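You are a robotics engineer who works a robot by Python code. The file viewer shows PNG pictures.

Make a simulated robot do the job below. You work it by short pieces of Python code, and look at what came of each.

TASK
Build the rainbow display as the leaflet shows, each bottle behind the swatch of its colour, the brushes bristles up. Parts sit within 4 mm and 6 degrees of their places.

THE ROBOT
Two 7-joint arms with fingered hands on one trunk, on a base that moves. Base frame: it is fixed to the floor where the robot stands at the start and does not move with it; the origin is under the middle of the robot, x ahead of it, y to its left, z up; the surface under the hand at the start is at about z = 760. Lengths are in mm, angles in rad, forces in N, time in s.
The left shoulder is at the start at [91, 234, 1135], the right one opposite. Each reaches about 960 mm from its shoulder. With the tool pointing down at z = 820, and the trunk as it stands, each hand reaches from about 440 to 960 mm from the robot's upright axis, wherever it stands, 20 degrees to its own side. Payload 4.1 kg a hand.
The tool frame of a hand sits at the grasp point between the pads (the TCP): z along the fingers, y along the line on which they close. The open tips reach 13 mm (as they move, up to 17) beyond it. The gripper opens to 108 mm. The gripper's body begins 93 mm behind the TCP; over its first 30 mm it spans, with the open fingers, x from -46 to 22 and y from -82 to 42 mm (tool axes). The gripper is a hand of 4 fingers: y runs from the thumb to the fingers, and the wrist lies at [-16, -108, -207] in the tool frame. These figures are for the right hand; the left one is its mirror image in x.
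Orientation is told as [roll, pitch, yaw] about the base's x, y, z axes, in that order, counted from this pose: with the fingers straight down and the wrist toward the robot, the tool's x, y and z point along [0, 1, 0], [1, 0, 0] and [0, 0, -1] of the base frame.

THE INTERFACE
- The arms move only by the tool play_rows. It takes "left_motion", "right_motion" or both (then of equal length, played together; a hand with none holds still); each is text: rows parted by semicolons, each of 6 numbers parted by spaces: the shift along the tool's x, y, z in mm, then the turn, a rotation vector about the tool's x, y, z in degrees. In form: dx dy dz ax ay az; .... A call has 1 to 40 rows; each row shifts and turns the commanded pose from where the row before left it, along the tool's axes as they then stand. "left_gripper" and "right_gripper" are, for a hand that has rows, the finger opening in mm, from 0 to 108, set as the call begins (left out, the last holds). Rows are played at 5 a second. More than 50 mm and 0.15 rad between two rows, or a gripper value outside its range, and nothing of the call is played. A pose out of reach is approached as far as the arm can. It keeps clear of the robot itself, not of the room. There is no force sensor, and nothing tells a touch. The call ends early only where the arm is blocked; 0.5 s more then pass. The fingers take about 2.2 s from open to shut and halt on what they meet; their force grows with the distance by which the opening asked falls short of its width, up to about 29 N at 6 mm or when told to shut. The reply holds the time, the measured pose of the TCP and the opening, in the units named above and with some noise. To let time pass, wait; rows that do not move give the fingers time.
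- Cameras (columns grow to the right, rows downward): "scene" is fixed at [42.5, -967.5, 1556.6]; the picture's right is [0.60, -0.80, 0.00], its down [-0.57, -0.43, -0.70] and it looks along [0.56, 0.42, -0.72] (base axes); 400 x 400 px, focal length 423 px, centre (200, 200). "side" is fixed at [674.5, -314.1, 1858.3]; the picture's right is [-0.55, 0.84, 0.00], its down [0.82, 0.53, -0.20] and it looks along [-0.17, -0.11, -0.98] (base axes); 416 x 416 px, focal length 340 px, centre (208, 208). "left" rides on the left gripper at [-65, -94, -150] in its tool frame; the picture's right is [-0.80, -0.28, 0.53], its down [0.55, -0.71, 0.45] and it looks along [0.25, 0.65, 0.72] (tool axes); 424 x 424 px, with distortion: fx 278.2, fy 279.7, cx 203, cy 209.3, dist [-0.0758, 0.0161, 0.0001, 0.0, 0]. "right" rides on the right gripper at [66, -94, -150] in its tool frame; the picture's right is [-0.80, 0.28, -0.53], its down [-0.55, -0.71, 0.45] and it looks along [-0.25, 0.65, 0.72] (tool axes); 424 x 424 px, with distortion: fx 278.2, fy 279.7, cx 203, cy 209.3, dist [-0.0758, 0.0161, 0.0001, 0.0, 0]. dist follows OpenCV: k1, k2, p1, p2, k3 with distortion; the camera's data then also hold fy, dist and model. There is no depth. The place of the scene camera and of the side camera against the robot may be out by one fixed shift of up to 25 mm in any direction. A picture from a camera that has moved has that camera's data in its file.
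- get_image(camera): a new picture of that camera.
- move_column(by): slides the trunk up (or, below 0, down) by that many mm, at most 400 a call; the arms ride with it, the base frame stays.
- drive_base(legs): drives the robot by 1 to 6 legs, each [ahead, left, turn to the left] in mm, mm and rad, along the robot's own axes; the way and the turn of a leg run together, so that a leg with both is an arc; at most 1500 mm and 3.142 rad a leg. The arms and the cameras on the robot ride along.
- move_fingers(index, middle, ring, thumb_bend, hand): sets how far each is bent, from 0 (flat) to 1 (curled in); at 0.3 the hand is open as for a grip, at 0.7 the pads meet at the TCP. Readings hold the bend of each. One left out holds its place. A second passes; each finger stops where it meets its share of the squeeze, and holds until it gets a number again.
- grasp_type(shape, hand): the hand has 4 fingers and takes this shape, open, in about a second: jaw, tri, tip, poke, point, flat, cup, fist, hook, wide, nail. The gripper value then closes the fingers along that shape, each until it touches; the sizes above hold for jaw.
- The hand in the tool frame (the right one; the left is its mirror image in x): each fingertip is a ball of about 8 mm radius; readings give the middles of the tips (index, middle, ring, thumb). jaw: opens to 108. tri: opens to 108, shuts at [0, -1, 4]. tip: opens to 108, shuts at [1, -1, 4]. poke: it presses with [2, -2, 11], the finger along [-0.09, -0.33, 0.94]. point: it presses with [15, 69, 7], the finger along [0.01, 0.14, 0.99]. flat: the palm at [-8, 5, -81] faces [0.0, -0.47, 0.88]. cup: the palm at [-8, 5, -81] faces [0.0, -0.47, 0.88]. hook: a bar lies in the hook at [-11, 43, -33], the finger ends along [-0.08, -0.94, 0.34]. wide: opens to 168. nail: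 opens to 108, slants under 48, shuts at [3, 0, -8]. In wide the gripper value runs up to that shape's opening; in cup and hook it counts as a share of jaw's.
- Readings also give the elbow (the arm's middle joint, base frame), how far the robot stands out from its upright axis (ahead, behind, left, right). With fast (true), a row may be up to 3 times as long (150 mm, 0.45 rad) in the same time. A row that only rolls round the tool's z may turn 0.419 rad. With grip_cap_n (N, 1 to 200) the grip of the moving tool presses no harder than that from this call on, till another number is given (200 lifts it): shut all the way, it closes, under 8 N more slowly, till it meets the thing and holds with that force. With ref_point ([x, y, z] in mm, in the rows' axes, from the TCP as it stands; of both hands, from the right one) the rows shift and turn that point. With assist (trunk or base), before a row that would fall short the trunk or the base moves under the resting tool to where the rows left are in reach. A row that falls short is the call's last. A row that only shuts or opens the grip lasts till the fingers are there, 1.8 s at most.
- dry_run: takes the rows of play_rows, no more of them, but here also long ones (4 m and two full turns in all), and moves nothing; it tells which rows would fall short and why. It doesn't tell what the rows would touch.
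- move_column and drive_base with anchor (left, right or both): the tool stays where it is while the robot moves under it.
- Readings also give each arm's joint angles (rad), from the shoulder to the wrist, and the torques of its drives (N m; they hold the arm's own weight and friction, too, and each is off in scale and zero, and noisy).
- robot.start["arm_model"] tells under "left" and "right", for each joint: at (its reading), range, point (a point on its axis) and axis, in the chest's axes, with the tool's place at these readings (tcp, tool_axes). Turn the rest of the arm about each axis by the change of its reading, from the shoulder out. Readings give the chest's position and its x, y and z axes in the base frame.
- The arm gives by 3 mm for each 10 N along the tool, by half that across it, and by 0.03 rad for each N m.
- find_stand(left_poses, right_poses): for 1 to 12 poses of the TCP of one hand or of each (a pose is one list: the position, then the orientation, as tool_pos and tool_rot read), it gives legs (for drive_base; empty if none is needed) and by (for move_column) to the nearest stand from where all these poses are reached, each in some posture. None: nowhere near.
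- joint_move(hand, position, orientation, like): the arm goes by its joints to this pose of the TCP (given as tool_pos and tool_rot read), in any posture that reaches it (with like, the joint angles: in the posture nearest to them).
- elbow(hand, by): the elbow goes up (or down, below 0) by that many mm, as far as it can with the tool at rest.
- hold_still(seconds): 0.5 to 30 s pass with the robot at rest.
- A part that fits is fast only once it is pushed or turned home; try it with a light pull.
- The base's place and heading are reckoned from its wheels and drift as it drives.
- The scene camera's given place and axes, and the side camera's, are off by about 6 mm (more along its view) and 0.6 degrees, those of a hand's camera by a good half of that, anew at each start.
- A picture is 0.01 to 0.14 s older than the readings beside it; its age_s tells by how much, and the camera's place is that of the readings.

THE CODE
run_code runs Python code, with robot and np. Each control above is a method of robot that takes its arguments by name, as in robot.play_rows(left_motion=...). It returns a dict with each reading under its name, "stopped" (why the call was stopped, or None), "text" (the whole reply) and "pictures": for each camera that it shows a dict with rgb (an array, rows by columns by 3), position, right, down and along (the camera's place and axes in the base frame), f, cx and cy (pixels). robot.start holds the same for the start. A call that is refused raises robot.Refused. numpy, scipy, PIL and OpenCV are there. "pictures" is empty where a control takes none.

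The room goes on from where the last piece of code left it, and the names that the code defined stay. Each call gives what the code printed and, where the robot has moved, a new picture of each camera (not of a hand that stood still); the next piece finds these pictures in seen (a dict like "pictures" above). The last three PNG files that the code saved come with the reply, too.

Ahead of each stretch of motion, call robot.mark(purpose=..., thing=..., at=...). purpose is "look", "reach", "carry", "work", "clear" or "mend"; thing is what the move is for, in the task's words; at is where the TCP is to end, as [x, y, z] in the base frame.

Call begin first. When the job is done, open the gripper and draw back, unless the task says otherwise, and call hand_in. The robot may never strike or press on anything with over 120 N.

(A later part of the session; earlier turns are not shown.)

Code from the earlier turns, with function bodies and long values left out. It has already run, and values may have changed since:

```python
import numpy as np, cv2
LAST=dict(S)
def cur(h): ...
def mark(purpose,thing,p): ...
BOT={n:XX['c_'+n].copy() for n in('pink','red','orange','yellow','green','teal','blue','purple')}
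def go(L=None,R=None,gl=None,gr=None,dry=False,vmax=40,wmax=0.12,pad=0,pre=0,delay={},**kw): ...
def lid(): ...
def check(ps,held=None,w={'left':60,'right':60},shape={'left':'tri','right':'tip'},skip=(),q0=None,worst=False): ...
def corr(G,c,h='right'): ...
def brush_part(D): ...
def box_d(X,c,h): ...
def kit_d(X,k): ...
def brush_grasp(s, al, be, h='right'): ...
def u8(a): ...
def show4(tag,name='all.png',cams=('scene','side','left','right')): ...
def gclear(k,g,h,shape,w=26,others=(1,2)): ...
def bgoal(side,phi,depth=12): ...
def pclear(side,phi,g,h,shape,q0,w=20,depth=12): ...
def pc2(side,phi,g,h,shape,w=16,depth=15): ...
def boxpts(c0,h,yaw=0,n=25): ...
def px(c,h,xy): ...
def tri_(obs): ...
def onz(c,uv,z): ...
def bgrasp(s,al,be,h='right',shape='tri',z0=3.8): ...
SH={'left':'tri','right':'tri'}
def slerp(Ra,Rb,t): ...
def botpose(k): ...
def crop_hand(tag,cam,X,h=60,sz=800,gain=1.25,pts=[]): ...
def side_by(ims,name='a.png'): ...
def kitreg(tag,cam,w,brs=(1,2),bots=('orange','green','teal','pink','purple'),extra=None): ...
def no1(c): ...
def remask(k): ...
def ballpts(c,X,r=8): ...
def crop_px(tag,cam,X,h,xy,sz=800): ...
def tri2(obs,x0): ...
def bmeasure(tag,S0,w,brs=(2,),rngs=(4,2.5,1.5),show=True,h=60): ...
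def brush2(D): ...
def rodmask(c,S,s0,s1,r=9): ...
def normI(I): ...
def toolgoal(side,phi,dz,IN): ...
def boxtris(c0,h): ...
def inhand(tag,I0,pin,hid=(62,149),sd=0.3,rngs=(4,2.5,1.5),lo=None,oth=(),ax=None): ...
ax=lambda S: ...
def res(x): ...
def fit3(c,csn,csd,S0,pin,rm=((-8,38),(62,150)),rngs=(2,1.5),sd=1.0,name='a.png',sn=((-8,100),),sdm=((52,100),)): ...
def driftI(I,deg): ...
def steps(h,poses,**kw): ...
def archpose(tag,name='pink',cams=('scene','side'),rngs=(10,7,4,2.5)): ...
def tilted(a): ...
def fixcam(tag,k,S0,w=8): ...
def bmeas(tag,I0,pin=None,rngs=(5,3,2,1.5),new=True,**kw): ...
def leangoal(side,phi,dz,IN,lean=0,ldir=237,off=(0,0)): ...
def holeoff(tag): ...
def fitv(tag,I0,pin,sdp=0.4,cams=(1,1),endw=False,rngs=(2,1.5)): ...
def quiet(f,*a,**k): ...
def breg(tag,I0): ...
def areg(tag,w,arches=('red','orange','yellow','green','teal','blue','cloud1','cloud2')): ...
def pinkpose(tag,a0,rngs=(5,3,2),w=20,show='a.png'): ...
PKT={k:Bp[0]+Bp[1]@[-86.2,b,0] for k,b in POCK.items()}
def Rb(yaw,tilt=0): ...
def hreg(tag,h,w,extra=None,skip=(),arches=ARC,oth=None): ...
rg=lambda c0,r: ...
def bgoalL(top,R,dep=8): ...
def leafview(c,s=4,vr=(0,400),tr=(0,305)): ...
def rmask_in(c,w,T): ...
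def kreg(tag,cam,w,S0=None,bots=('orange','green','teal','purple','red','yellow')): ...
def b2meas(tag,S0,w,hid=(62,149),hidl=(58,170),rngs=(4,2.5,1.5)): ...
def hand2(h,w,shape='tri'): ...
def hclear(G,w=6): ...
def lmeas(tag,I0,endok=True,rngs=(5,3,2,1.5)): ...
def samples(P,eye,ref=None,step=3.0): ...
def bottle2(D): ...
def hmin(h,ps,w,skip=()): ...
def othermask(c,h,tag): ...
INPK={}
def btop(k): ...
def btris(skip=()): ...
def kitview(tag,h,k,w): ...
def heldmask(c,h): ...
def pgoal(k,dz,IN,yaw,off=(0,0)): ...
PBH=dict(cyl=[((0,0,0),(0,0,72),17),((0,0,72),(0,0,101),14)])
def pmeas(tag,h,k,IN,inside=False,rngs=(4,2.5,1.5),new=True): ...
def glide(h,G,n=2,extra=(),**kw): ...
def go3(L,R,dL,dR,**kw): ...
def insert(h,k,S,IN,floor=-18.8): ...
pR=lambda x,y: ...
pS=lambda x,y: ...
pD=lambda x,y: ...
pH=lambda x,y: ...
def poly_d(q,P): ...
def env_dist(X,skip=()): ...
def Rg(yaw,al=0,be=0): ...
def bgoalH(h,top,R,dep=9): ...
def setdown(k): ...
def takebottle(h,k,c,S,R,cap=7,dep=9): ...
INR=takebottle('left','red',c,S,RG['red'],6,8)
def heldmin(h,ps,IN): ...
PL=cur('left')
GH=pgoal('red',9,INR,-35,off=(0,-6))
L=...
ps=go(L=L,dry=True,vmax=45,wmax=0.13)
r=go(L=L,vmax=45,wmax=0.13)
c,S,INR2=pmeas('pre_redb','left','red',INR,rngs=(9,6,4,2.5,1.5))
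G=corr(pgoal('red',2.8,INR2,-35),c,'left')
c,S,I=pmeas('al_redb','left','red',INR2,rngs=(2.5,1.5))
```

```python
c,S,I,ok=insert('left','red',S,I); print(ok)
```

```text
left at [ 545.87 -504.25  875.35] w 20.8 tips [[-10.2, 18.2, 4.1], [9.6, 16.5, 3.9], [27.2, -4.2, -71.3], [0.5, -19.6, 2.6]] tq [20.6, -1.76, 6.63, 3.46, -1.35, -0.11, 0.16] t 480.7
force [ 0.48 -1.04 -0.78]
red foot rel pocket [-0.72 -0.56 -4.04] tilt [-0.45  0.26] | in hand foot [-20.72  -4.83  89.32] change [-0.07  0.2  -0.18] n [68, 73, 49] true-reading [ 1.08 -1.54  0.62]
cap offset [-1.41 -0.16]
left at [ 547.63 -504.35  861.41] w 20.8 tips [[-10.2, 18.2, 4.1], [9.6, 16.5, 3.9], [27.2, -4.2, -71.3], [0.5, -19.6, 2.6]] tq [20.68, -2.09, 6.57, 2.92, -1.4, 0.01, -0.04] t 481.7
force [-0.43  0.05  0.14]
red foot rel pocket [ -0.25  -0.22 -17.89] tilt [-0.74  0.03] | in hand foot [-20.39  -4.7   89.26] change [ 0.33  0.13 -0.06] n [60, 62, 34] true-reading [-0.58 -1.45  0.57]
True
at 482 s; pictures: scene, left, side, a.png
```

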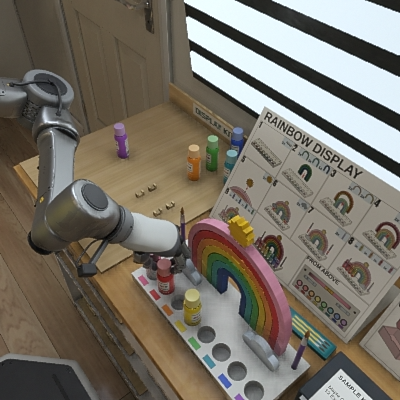

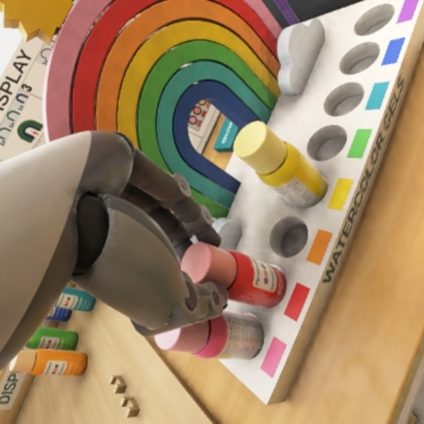

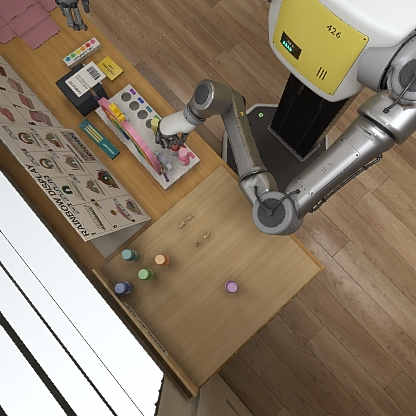

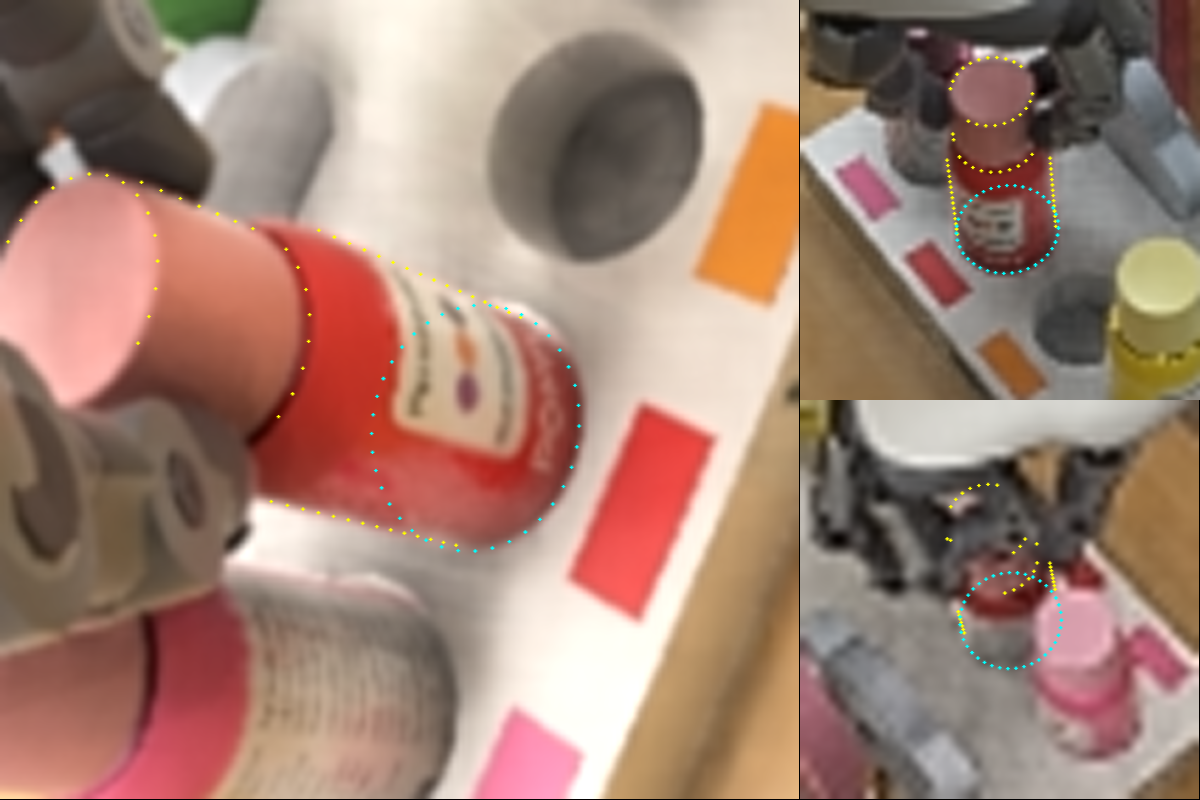

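```python
setdown('red')
P0=cur('left'); 
for w_ in (21,34,40):
    So,ro=hand2('left',w_,'tri'); X=So@P0[1].T+P0[0]; d=env_dist(X); print(w_,{k:round((v-ro).min()) for k,v in d.items() if (v-ro).min()<25})
# place clearances for orange with a plain grip
for yaw in(-50,-35,-20,-5,10):
    R=Rb(yaw); G=bgoalH('left',PKT['orange']+[0,0,82],R,9)
    out=[]
    for w_ in(21,40):
        So,ro=hand2('left',w_,'tri'); X=So@G[1].T+G[0]; d=env_dist(X); out.append({k:round((v-ro).min()) for k,v in d.items() if (v-ro).min()<25})
    print(yaw,out)
for yaw in(-75,-60,-45,-30,-15):
    R=Rb(yaw); G=bgoalH('left',BOT['orange'],R,9)
    So,ro=hand2('left',48,'tri'); X=So@G[1].T+G[0]; d=env_dist(X); print('pick',yaw,{k:round((v-ro).min()) for k,v in d.items() if (v-ro).min()<40})
```

```text
21 {'b_pink': 10, 'b_red': -3}
34 {'b_pink': 9, 'b_red': 3, 'p_cloud2': 24}
40 {'b_pink': 8, 'b_red': 6, 'p_cloud2': 23}
-50 [{'b_yellow': -1, 'b_red': 4, 'p_green': 20, 'p_yellow': 18, 'p_orange': 18, 'p_red': 20, 'p_pink': 21}, {'b_yellow': -3, 'b_red': 2, 'p_green': 20, 'p_yellow': 18, 'p_orange': 18, 'p_red': 20, 'p_pink': 21}]
-35 [{'b_yellow': 4, 'b_red': 11, 'p_yellow': 21, 'p_orange': 20, 'p_red': 21, 'p_pink': 23}, {'b_yellow': 5, 'b_red': 11, 'p_teal': 25, 'p_green': 22, 'p_yellow': 21, 'p_orange': 20, 'p_red': 21, 'p_pink': 23}]
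-20 [{'b_yellow': 10, 'b_red': 17, 'p_green': 23, 'p_yellow': 23, 'p_orange': 24}, {'b_yellow': 13, 'b_red': 17, 'p_green': 19, 'p_yellow': 19, 'p_orange': 22}]
-5 [{'b_yellow': 16, 'b_red': 16, 'p_yellow': 24, 'p_orange': 23}, {'b_yellow': 20, 'b_red': 16, 'p_green': 22, 'p_yellow': 20, 'p_orange': 19}]
10 [{'b_yellow': 21, 'b_red': 12}, {'b_red': 16, 'p_yellow': 24, 'p_orange': 22, 'p_red': 25}]
pick -75 {'b_orange': 10, 'b_green': 18, 'b_teal': 32}
pick -60 {'b_orange': 10, 'b_green': 19, 'b_teal': 31}
pick -45 {'b_orange': 10, 'b_green': 12, 'b_teal': 34}
pick -30 {'b_orange': 10, 'b_green': 3, 'b_teal': 37}
pick -15 {'b_orange': 10, 'b_green': -1}
at 482 s; pictures: none, as the robot has not moved
```

```python
R=Rb(-55); G=bgoalH('left',BOT['orange'],R,9); H=(G[0]+[0,0,36],R)
W=[(P0[0]+[-1,0,18],P0[1]),(P0[0]+[-4,2,45],P0[1]),(np.array([560,-440,965.]),slerp(P0[1],R,0.35)),(np.array([680,-320,965.]),slerp(P0[1],R,0.8)),(H[0]+[-15,-4,30],R),H]
ps=go(L=W,dry=True,vmax=45,wmax=0.13,pre=3)
check(ps,w={'left':42,'right':42},shape=SH); print(hmin('left',ps,42))
```

```text
16 rows; every row is in reach
  left hand (7, 'b_red', 0) floor (60, 0) arm (163, 'b_pink', 0) held None q [ 69.  46. -76.  90.  79. -42.   4.] 
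  arm-arm [242, 242, 242, 237, 226, 234, 251, 291, 341, 365, 365, 365, 365, 365, 365, 365]
[('b_red', 7), ('b_red', 7), ('b_red', 7), ('b_red', 7), ('b_red', 17), ('p_pink', 33), ('p_brush2', 41), ('p_brush2', 35), ('p_brush2', 39), ('p_brush2', 69), ('p_brush2', 106), ('b_orange', 99), ('b_orange', 65), ('b_orange', 45), ('b_orange', 26), ('b_orange', 20)]
at 482 s; pictures: scene, side
```

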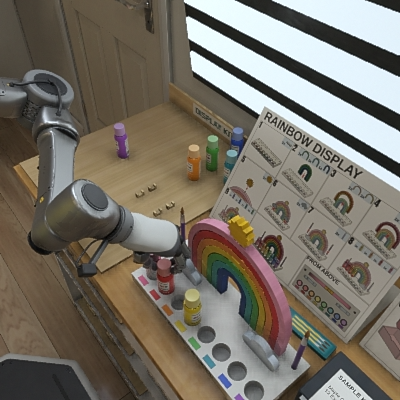

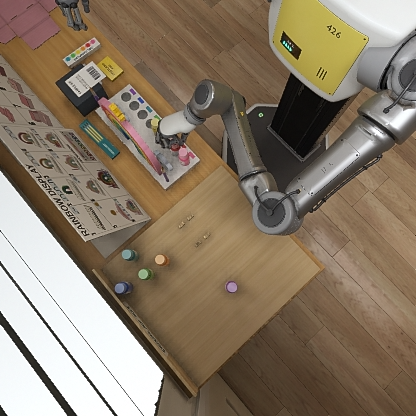

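```python
mark('clear','red bottle',W[1][0]); go(L=W[:2],gl=42,vmax=25,pre=3)
mark('reach','orange bottle',G[0]); go(L=W[2:],vmax=45,wmax=0.13)
c,S=kitview('hv_orangeb','left','orange',42)
```

```text
left at [ 544.77 -500.38  906.24] err [ 1.15  1.97 -0.17] rot err [-0.14 -0.07  0.04] w 41.1 q [ 67.  14. -87. 122.  21. -96.  78.] t 484.4
left at [ 808.15 -259.98  897.66] err [-2.18 -0.47  0.46] rot err [0.03 0.44 0.01] w 41.1 q [ 67.  45. -72.  90.  78. -45.   3.] t 487.1
  reg left 65 0 [ 1.24 -0.02 -1.37] [0.14 0.04 0.24] res 0.3
  fit n [92] med 0.28 sd [0.13 0.1 ]
orange [ 810.65 -260.11  769.2 ] was [ 810.3 -260.5  870.2] true-reading [ 1.24 -0.01 -1.37]
at 487 s; pictures: scene, left, side, a.png
```

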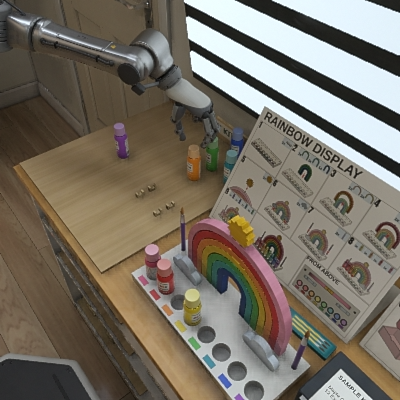

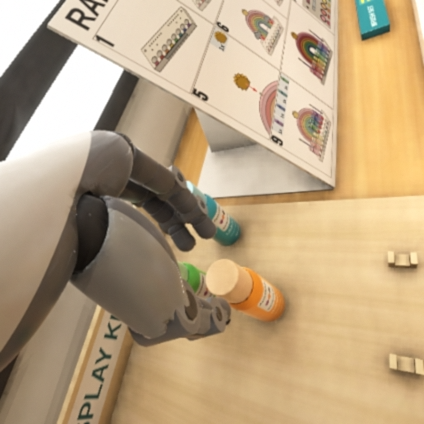

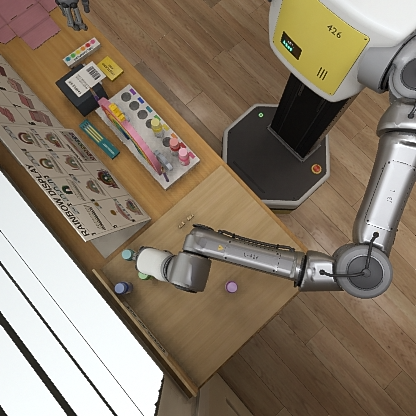

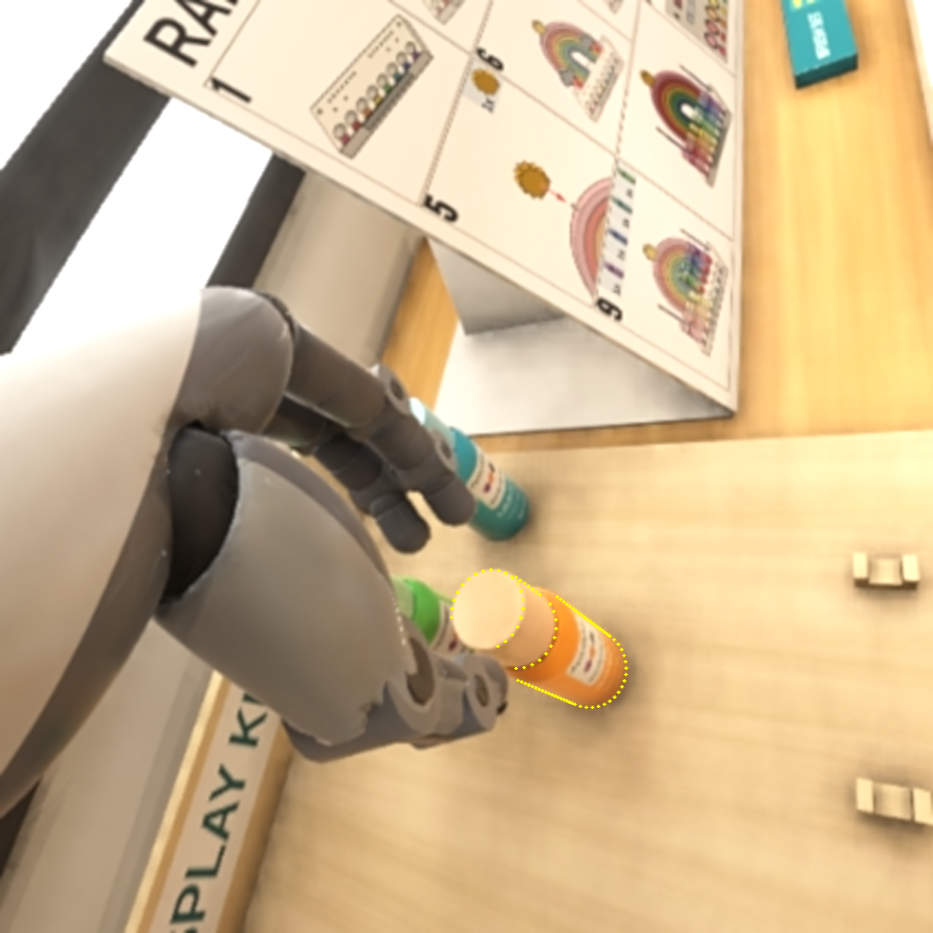

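```python
IN=takebottle('left','orange',c,S,R,cap=7,dep=9)
```

```text
left at [ 811.17 -261.12  860.46] err [ 1.74 -2.03 -2.1 ] rot err [ 0.31 -0.1   0.22] w 41.1 q [ 65.  43. -73.  87.  75. -42.   2.] t 488.3
left w 22.9 tips [[-8.9, 17.6, 4.5], [9.6, 16.3, 4.2], [27.0, -8.0, -61.9], [1.7, -20.7, 1.4]] at [ 811.79 -259.25  861.8 ] t 489.6
force [-0.78  0.98  0.16]
  reg left 45 0 [-0.94  0.29 -0.93] [-0.1   0.11 -0.01] res 0.21
  fit n [81] med 0.21 sd [0.26 0.22 0.29 0.3 ]
moved [-0.2   1.19  0.  ] [ 0.39 -0.   -0.  ] in hand: foot [-0.49 -0.19 91.65] grip [-0.67  0.23  3.65]
at 490 s; pictures: scene, left, side, a.png
```

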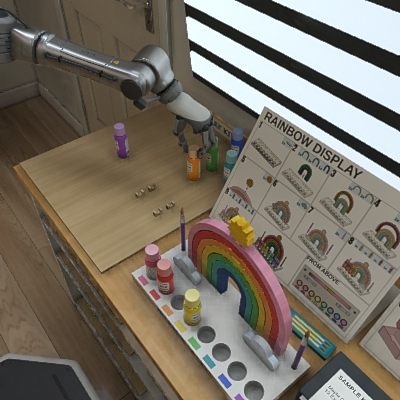

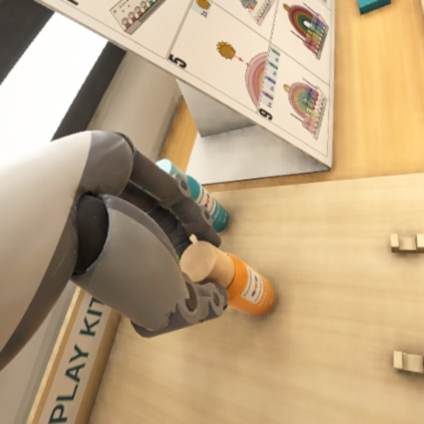

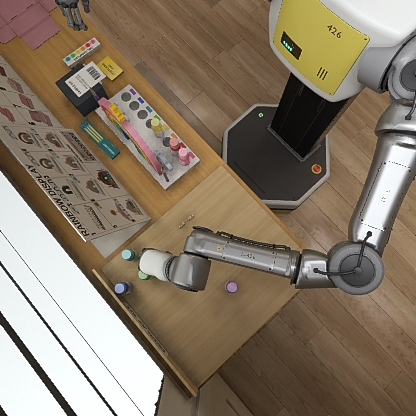

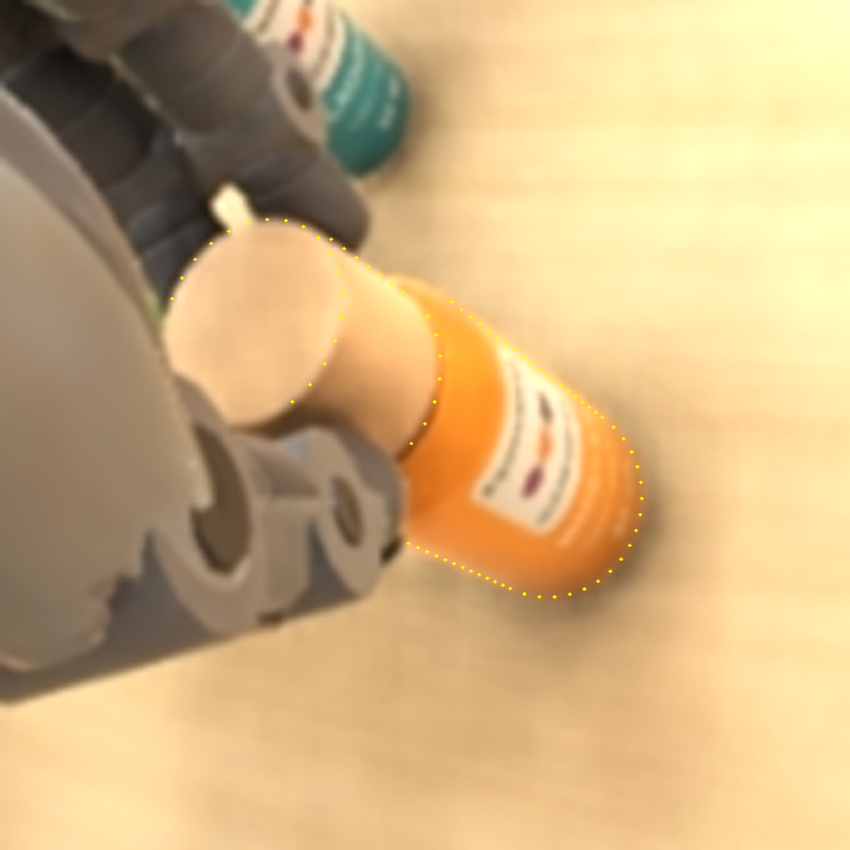

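```python
P0=cur('left')
for yaw in(-20,-25):
    G=pgoal('orange',55,IN,yaw,off=(-2,0))
    W=[(P0[0]+[-2,0,25],P0[1]),(P0[0]+[-40,-4,90],P0[1]),(np.array([650,-325,995.]),slerp(P0[1],G[1],0.35)),(np.array([545,-440,1000.]),slerp(P0[1],G[1],0.75)),(np.array([538,-530,995.]),G[1]),(G[0]+[0,0,38],G[1]),G]
    ps=go(L=W,dry=True,vmax=40,wmax=0.12)
    check(ps,held=('left',PBH,IN),w={'left':23,'right':42},shape=SH); print(hmin('left',ps,23)); print(heldmin('left',ps,IN))
    G2=pgoal('orange',-19,IN,yaw); ps=go(L=W+[G2],dry=True,vmax=40,wmax=0.12); check(ps,w={'left':23,'right':42},shape=SH)
```

```text
16 rows; every row is in reach
  left hand (20, 'b_green', 0) floor (90, 0) arm (176, 'pane', 0) held (11, 'b_yellow', 15) q [ 77.  12. -86. 117.  36. -93. 101.] 
  arm-arm [365, 365, 365, 365, 365, 365, 365, 364, 320, 277, 239, 213, 198, 197, 206, 210]
[('b_green', 20), ('b_green', 37), ('b_green', 75), ('b_green', 111), ('leaflet', 130), ('p_brush2', 133), ('p_brush2', 110), ('p_brush2', 89), ('p_brush2', 74), ('p_brush2', 75), ('p_brush2', 80), ('p_pink', 74), ('p_pink', 59), ('p_pink', 36), ('p_pink', 25), ('p_pink', 24)]
[('b_green', 29), ('b_green', 37), ('b_green', 58), ('b_green', 88), ('leaflet', 119), ('p_brush2', 131), ('p_brush2', 103), ('p_brush2', 76), ('p_brush2', 55), ('b_pink', 46), ('b_pink', 38), ('b_pink', 36), ('b_red', 34), ('b_red', 17), ('b_yellow', 14), ('b_yellow', 11)]
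18 rows; every row is in reach
  left hand (10, 'b_yellow', 17) floor (61, 17) arm (158, 'b_pink', 17) held None q [ 72.  10. -93. 111.  28. -87. 102.] 
  arm-arm [365, 365, 365, 365, 365, 365, 365, 365, 323, 280, 241, 215, 199, 197, 209, 223, 234, 238]
16 rows; every row is in reach
  left hand (20, 'b_green', 0) floor (90, 0) arm (176, 'pane', 0) held (11, 'b_yellow', 15) q [ 76.  13. -85. 118.  35. -90.  96.] 
  arm-arm [365, 365, 365, 365, 365, 365, 365, 365, 324, 281, 242, 216, 199, 204, 213, 217]
[('b_green', 20), ('b_green', 37), ('b_green', 75), ('b_green', 111), ('leaflet', 130), ('p_brush2', 133), ('p_brush2', 110), ('p_brush2', 89), ('p_brush2', 74), ('p_brush2', 74), ('p_brush2', 80), ('p_pink', 73), ('p_pink', 58), ('p_pink', 36), ('p_pink', 25), ('p_pink', 25)]
[('b_green', 29), ('b_green', 37), ('b_green', 58), ('b_green', 88), ('leaflet', 119), ('p_brush2', 131), ('p_brush2', 103), ('p_brush2', 76), ('p_brush2', 55), ('b_pink', 46), ('b_pink', 38), ('b_pink', 36), ('b_red', 34), ('b_red', 16), ('b_yellow', 14), ('b_yellow', 11)]
18 rows; every row is in reach
  left hand (8, 'b_yellow', 17) floor (61, 17) arm (156, 'b_pink', 17) held None q [ 71.  11. -92. 112.  27. -84.  97.] 
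  arm-arm [365, 365, 365, 365, 365, 365, 365, 365, 327, 284, 245, 217, 200, 204, 216, 230, 241, 245]
at 490 s; pictures: scene, side
```

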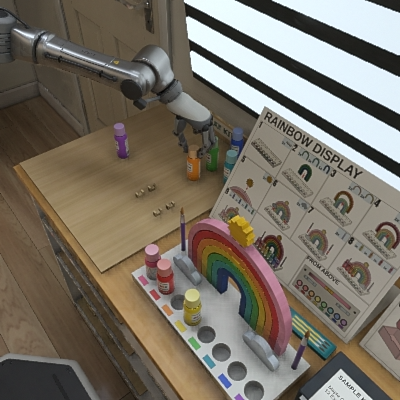

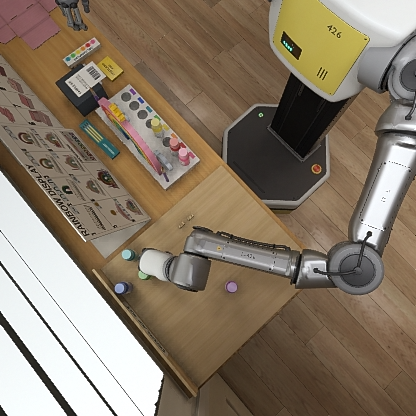

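```python
yaw=-20; G=pgoal('orange',62,IN,yaw,off=(-2,0))
W=[(P0[0]+[-2,0,25],P0[1]),(P0[0]+[-40,-4,90],P0[1]),(np.array([650,-325,995.]),slerp(P0[1],G[1],0.35)),(np.array([545,-440,1000.]),slerp(P0[1],G[1],0.75)),(np.array([540,-535,1000.]),G[1]),(G[0]+[0,0,40],G[1]),G]
mark('carry','orange bottle',pgoal('orange',-19,IN,yaw)[0]); go(L=W,vmax=38,wmax=0.12)
c,S,IN2=pmeas('pre_orangeb','left','orange',IN,rngs=(9,6,4,2.5,1.5))
```

```text
left at [ 543.86 -550.39  943.21] err [-1.21 -0.67  1.41] rot err [-0.16 -0.19 -0.49] w 20.3 q [ 77.  11. -84. 118.  35. -94. 100.] t 493.5
orange foot rel pocket [-4.39 -3.15 64.29] tilt [-0.23  0.63] | in hand foot [-2.04 -0.73 90.41] change [-1.55 -0.54 -1.25] n [80, 88, 50] true-reading [-0.34 -1.23 -0.36]
at 493 s; pictures: scene, left, side, a.png
```

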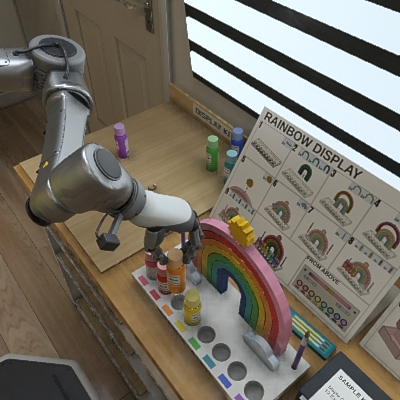

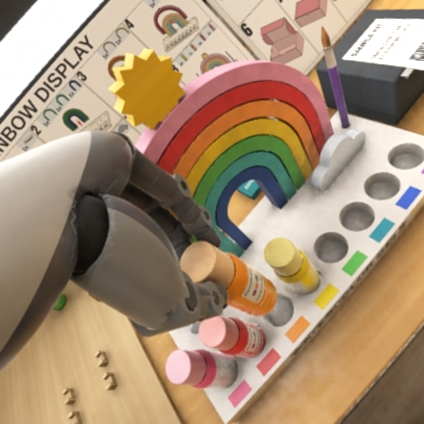

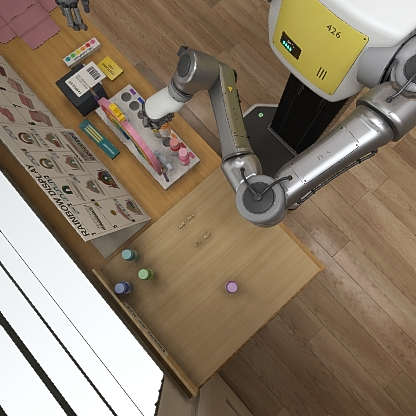

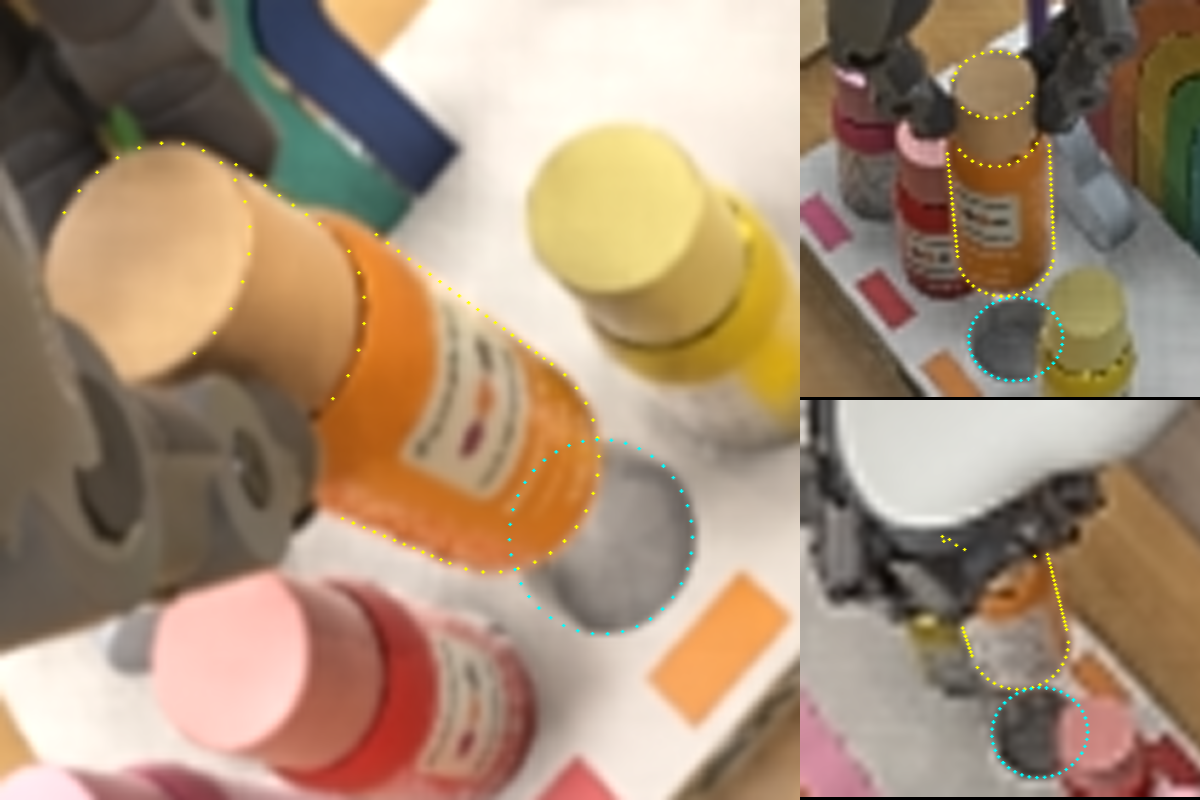

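```python
G=corr(pgoal('orange',3.0,IN2,yaw),c,'left'); P0=cur('left'); print(G[0]-P0[0])
go(L=[(G[0]+[0,0,45],G[1]),(G[0]+[0,0,10],G[1]),G],vmax=18)
c,S,I=pmeas('al_orangeb','left','orange',IN2,rngs=(3,2,1.5))
```

```text
[  4.75   2.15 -61.27]
left at [ 548.78 -546.04  881.67] err [ 0.17  2.2  -0.28] rot err [-0.37  0.32  0.25] w 19.8 q [ 72.  11. -90. 113.  30. -89. 101.] t 495.2
orange foot rel pocket [0.32 1.09 4.1 ] tilt [-0.57  0.16] | in hand foot [-1.87 -0.36 89.93] change [ 0.17  0.37 -0.48] n [80, 74, 32] true-reading [-0.24 -1.87  0.52]
at 495 s; pictures: scene, left, side, a.png
```

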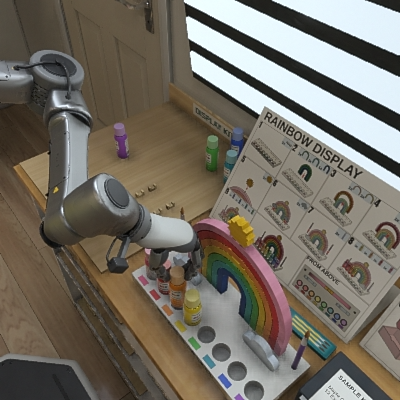

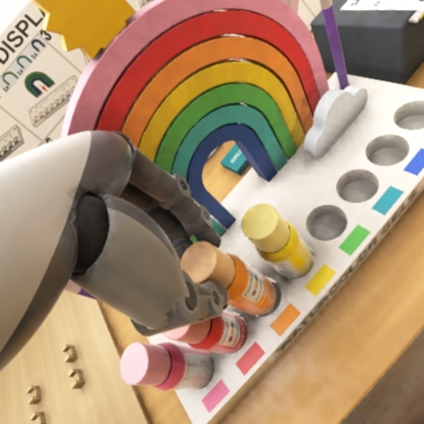

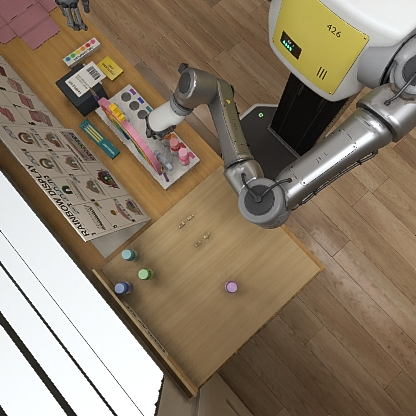

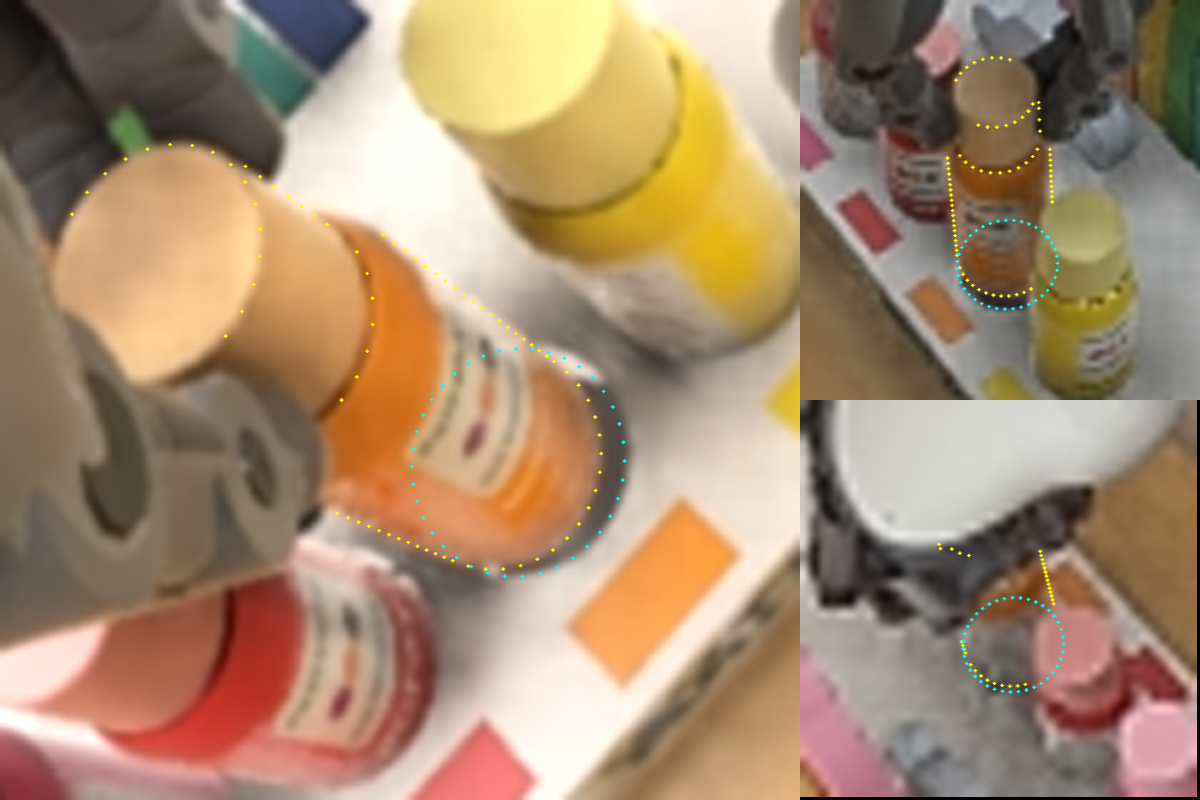

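```python
c,S,I,ok=insert('left','orange',S,I); print(ok)
```

```text
left at [ 548.42 -547.75  872.6 ] w 21.0 tips [[-9.4, 16.8, 4.0], [8.9, 16.6, 4.2], [26.9, -3.8, -71.4], [1.6, -20.5, 3.1]] tq [21.63, -1.44, 7.08, 2.85, -1.34, -0.03, 0.05] t 496.3
force [ 0.28 -0.4  -0.37]
orange foot rel pocket [-1.21 -0.31 -6.75] tilt [ 0.04 -0.23] | in hand foot [-1.61 -1.25 90.08] change [ 0.26 -0.9   0.16] n [61, 57, 21] true-reading [-0.67 -2.17 -1.11]
cap offset [-1.15 -0.67]
left at [ 548.67 -547.33  860.43] w 20.1 tips [[-9.4, 16.8, 4.0], [8.9, 16.6, 4.2], [26.9, -3.8, -71.4], [1.6, -20.5, 3.1]] tq [21.0, -1.35, 7.04, 2.87, -1.27, -0.1, 0.07] t 497.4
force [ 0.42 -0.71  0.04]
orange foot rel pocket [ -0.55  -0.66 -17.53] tilt [-0.29  0.2 ] | in hand foot [-1.97 -0.92 90.01] change [-0.36  0.33 -0.07] n [55, 48, 15] true-reading [-0.53 -2.37  0.2 ]
True
at 497 s; pictures: scene, left, side, a.png
```

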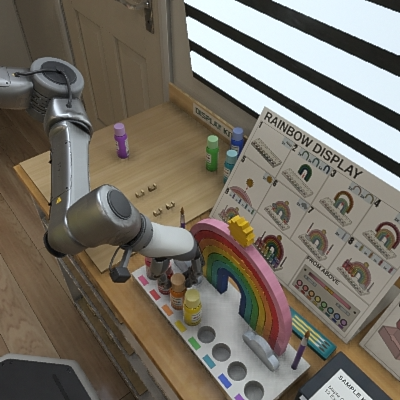

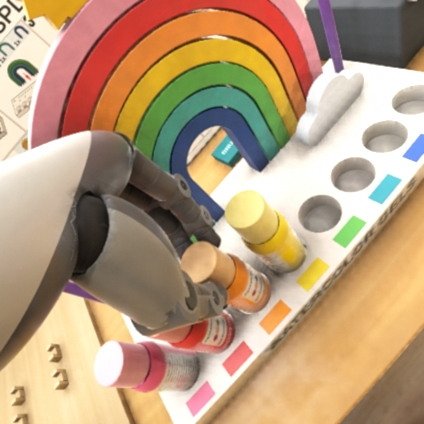

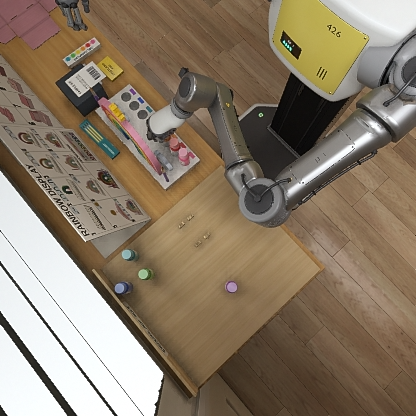

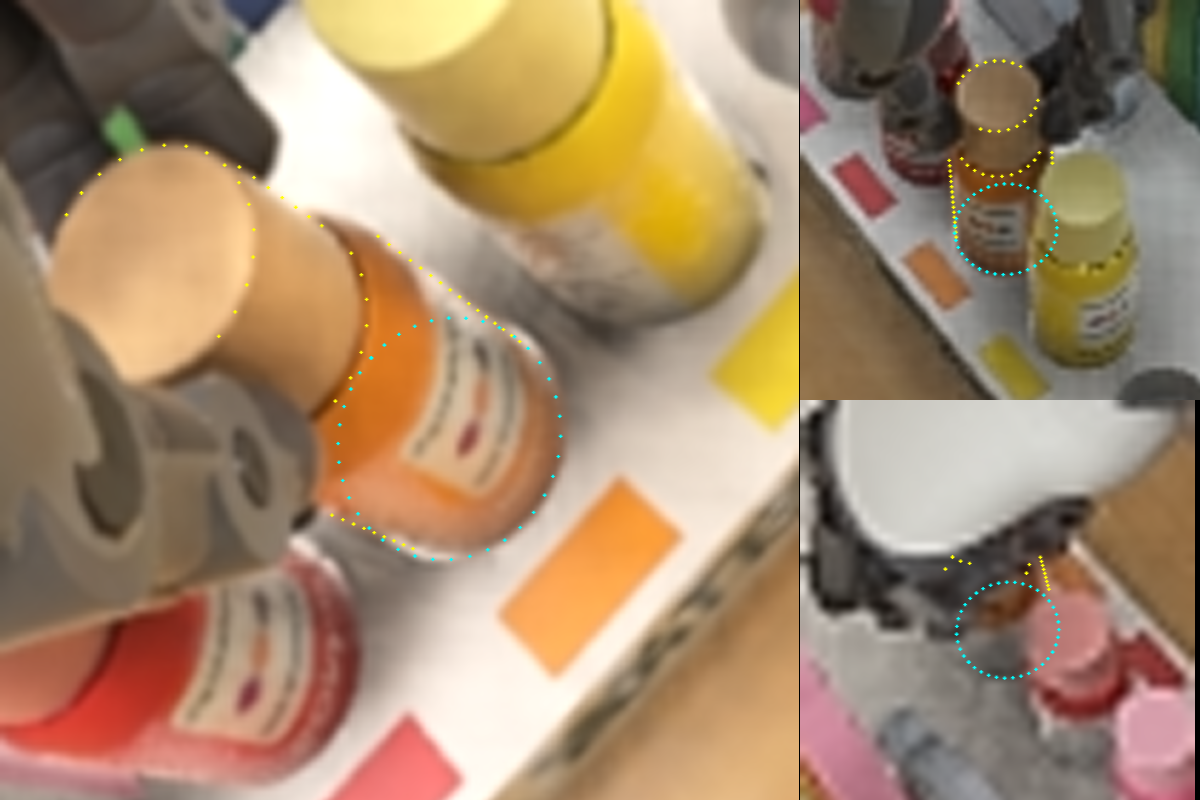

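```python
setdown('orange'); P0=cur('left')
def near(G,w_,lim=40):
    So,ro=hand2('left',w_,'tri'); X=So@G[1].T+G[0]; d=env_dist(X); return {k:round((v-ro).min()) for k,v in d.items() if (v-ro).min()<lim}
print(near(P0,42,25))
for yaw in(-75,-60,-45,-30,-15):
    print('pick',yaw,near(bgoalH('left',BOT['green'],Rb(yaw),9),42,60))
R=Rb(-50); G=bgoalH('left',BOT['green'],R,9); H=(G[0]+[0,0,36],R)
W=[(P0[0]+[-1,0,18],P0[1]),(P0[0]+[-5,1,45],P0[1]),(np.array([545,-450,960.]),slerp(P0[1],R,0.3)),(np.array([670,-325,960.]),slerp(P0[1],R,0.75)),(H[0]+[-25,-2,28],R),H]
ps=go(L=W,dry=True,vmax=45,wmax=0.13,pre=3)
check(ps,w={'left':42,'right':42},shape=SH); print(hmin('left',ps,42))
```

```text
{'b_yellow': 16, 'b_red': 16, 'b_orange': 7, 'p_teal': 24, 'p_green': 17, 'p_yellow': 17, 'p_orange': 20, 'p_red': 23}
pick -75 {'b_green': 7, 'b_teal': 18, 'b_blue': 24, 'pane': 57}
pick -60 {'b_green': 7, 'b_teal': 20, 'b_blue': 23, 'pane': 54}
pick -45 {'b_green': 7, 'b_teal': 25, 'b_blue': 18, 'pane': 54}
pick -30 {'b_green': 7, 'b_teal': 33, 'b_blue': 13, 'pane': 57}
pick -15 {'b_green': 7, 'b_teal': 41, 'b_blue': 14, 'pane': 57, 'kitback': 59}
18 rows; every row is in reach
  left hand (7, 'b_orange', 0) floor (60, 0) arm (123, 'pane', 17) held None q [ 77.  40. -84.  74.  91. -37.  -2.] 
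  arm-arm [241, 241, 241, 237, 224, 228, 233, 256, 299, 345, 365, 365, 364, 364, 364, 364, 364, 364]
[('b_orange', 7), ('b_orange', 7), ('b_orange', 7), ('b_orange', 7), ('b_orange', 17), ('p_pink', 22), ('p_pink', 41), ('p_brush2', 41), ('p_brush2', 31), ('p_brush2', 43), ('p_brush2', 75), ('p_brush2', 111), ('leaflet', 106), ('leaflet', 86), ('b_green', 59), ('b_green', 40), ('b_green', 24), ('b_green', 20)]
at 497 s; pictures: scene, side
```

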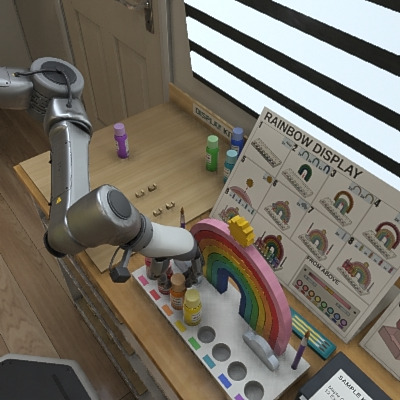

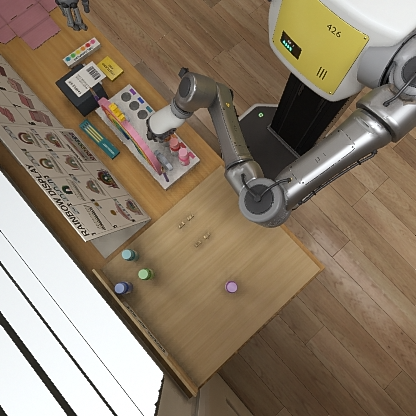

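```python
W=[(P0[0]+[-1,0,18],P0[1]),(P0[0]+[-7,1,46],P0[1]),(np.array([542,-450,968.]),slerp(P0[1],R,0.3)),(np.array([670,-325,965.]),slerp(P0[1],R,0.75)),(H[0]+[-25,-2,28],R),H]
mark('clear','orange bottle',W[1][0]); go(L=W[:2],gl=42,vmax=25,pre=3)
mark('reach','green bottle',G[0]); go(L=W[2:],vmax=45,wmax=0.13)
c,S=kitview('hv_greenb','left','green',42)
```

```text
left at [ 540.19 -546.55  905.6 ] err [-1.48 -0.22 -0.83] rot err [ 0.18 -0.23 -0.03] w 40.7 q [ 74.  11. -88. 116.  32. -92. 101.] t 500.1
left at [ 874.08 -256.26  897.13] err [ 1.26  2.7  -0.07] rot err [-0.1   0.27 -0.08] w 40.7 q [ 77.  40. -82.  74.  90. -39.  -3.] t 503.4
  reg left 126 0 [0.58 0.39 0.87] [ 0.17 -0.11  0.08] res 0.16
  fit n [103] med 0.26 sd [0.12 0.09]
green [ 872.96 -259.39  769.2 ] was [ 872.88 -259.95  870.2 ] true-reading [0.57 0.4  0.87]
at 503 s; pictures: scene, left, side, a.png
```

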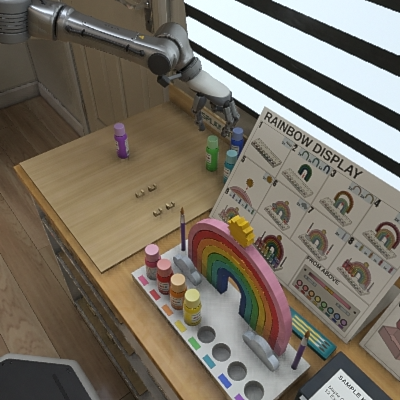

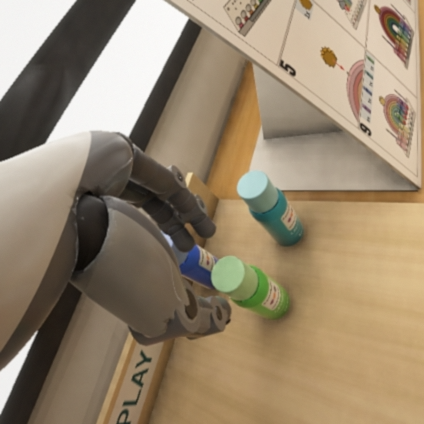

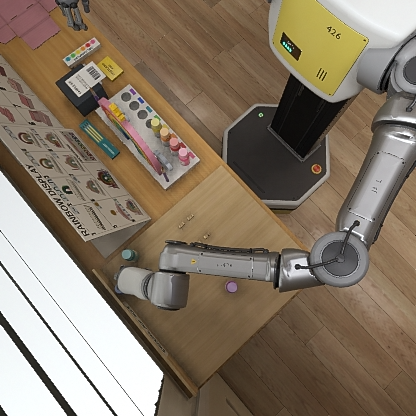

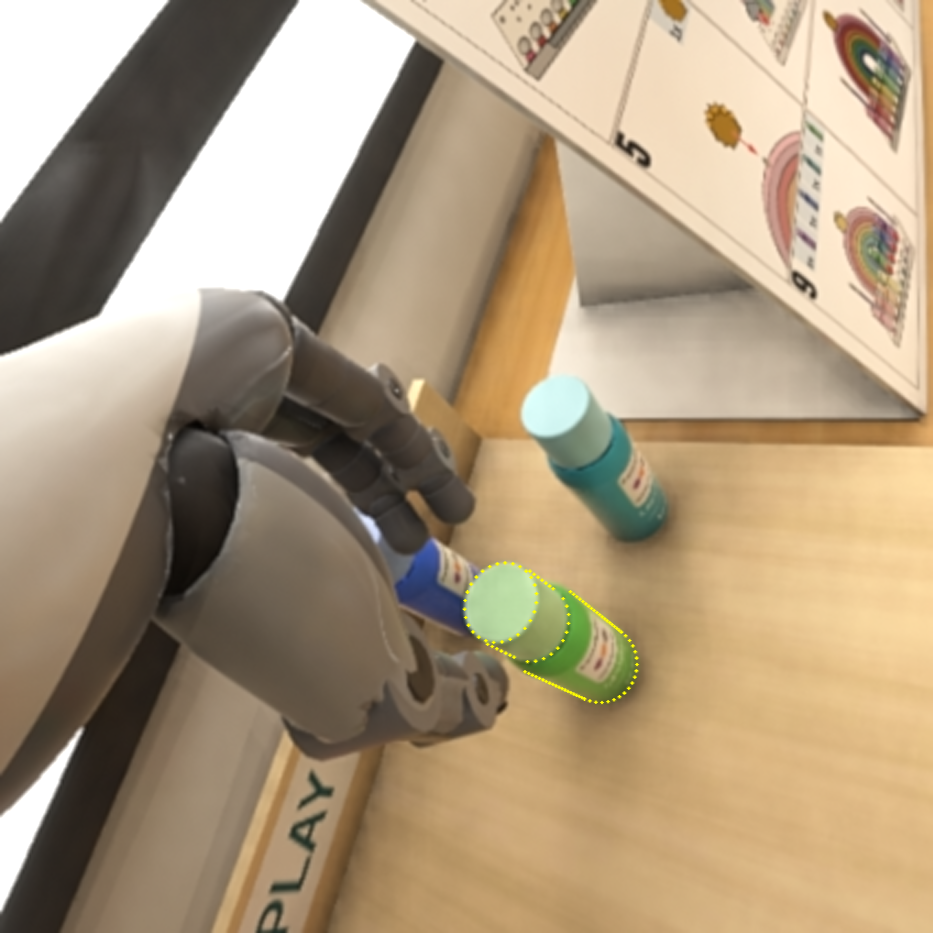

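```python
IN=takebottle('left','green',c,S,R,cap=7,dep=9)
P0=cur('left')
def carryW(k,IN,yaw,dz=10,off=(-2,-5)):
    G=pgoal(k,dz,IN,yaw,off=off); v=PKT[k][1]
    W=[(P0[0]+[-2,0,25],P0[1]),(P0[0]+[-50,0,90],P0[1]),(np.array([670,-320,995.]),slerp(P0[1],G[1],0.35)),(np.array([542,-450,1000.]),slerp(P0[1],G[1],0.75)),(np.array([535,v+20,1000.]),G[1]),(G[0]+[-3,-3,75],G[1]),(G[0]+[0,0,25],G[1]),G]
    return G,W
for yaw in(-30,-38):
    G,W=carryW('green',IN,yaw)
    ps=go(L=W+[pgoal('green',-19,IN,yaw)],dry=True,vmax=40,wmax=0.12)
    check(ps,held=('left',PBH,IN),w={'left':23,'right':42},shape=SH); print(hmin('left',ps,23)); print(heldmin('left',ps,IN)); print(near(pgoal('green',-19,IN,yaw),42,30))
```

```text
left at [ 872.18 -259.91  858.79] err [-0.16 -1.12 -1.54] rot err [0.13 0.16 0.01] w 40.7 q [ 74.  37. -83.  71.  89. -37.  -3.] t 504.4
left w 20.4 tips [[-9.4, 18.0, 5.0], [9.5, 17.3, 5.3], [27.3, -6.6, -62.3], [1.0, -19.5, 3.2]] at [ 872.35 -259.97  858.98] t 505.7
force [ 0.86 -0.44 -0.78]
  reg left 110 0 [-0.17  1.33  2.28] [ 0.19 -0.17 -0.  ] res 0.16
  fit n [72] med 0.21 sd [0.4  0.26 0.33 0.41]
moved [2.13 1.51 0.  ] [ 0.9 -1.4 -0. ] in hand: foot [ 2.65  1.53 92.06] grip [0.19 0.98 4.1 ]
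22 rows; every row is in reach
  left hand (14, 'b_yellow', 21) floor (61, 21) arm (123, 'p_sun', 21) held (10, 'b_yellow', 21) q [ 79.   1. -95.  98.  34. -73.  97.] 
  arm-arm [365, 365, 364, 364, 364, 364, 364, 364, 364, 350, 309, 269, 237, 213, 199, 190, 181, 185, 201, 217, 227, 230]
[('b_blue', 25), ('b_teal', 35), ('b_teal', 55), ('b_teal', 84), ('leaflet', 98), ('leaflet', 112), ('leaflet', 135), ('p_brush2', 121), ('p_brush2', 96), ('p_brush2', 76), ('p_brush2', 69), ('p_brush2', 72), ('p_pink', 78), ('p_pink', 65), ('p_sun', 50), ('p_sun', 35), ('p_sun', 32), ('p_sun', 27), ('p_red', 24), ('p_yellow', 23), ('b_yellow', 15), ('b_yellow', 14)]
[('b_teal', 41), ('b_teal', 42), ('b_teal', 46), ('b_teal', 57), ('b_teal', 75), ('b_teal', 101), ('leaflet', 117), ('p_brush2', 115), ('p_brush2', 85), ('p_brush2', 58), ('p_brush2', 43), ('b_pink', 38), ('b_pink', 37), ('b_red', 38), ('b_orange', 38), ('b_orange', 38), ('b_yellow', 34), ('b_yellow', 19), ('b_yellow', 17), ('b_yellow', 15), ('b_yellow', 11), ('b_yellow', 10)]
{'b_yellow': 14, 'p_blue': 23, 'p_teal': 20, 'p_green': 20, 'p_yellow': 22, 'p_orange': 23, 'p_red': 28}
22 rows; every row is in reach
  left hand (10, 'b_yellow', 21) floor (61, 21) arm (115, 'p_sun', 21) held (10, 'b_yellow', 21) q [ 78.   3. -94.  99.  33. -69.  89.] 
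  arm-arm [365, 365, 364, 364, 364, 364, 364, 364, 364, 356, 316, 277, 244, 219, 203, 193, 189, 196, 208, 221, 231, 235]
[('b_blue', 25), ('b_teal', 35), ('b_teal', 55), ('b_teal', 84), ('leaflet', 98), ('leaflet', 112), ('leaflet', 135), ('p_brush2', 120), ('p_brush2', 96), ('p_brush2', 76), ('p_brush2', 69), ('p_brush2', 72), ('p_pink', 77), ('p_pink', 64), ('p_sun', 48), ('p_sun', 37), ('p_sun', 29), ('p_sun', 24), ('p_pink', 22), ('p_yellow', 21), ('b_yellow', 12), ('b_yellow', 10)]
[('b_teal', 41), ('b_teal', 42), ('b_teal', 46), ('b_teal', 57), ('b_teal', 75), ('b_teal', 101), ('leaflet', 117), ('p_brush2', 114), ('p_brush2', 85), ('p_brush2', 58), ('p_brush2', 43), ('b_pink', 38), ('b_pink', 37), ('b_red', 38), ('b_orange', 38), ('b_orange', 38), ('b_yellow', 34), ('b_yellow', 20), ('b_yellow', 17), ('b_yellow', 15), ('b_yellow', 11), ('b_yellow', 10)]
{'b_yellow': 10, 'p_blue': 21, 'p_teal': 19, 'p_green': 19, 'p_yellow': 20, 'p_orange': 21, 'p_red': 26}
at 506 s; pictures: scene, left, side, a.png
```

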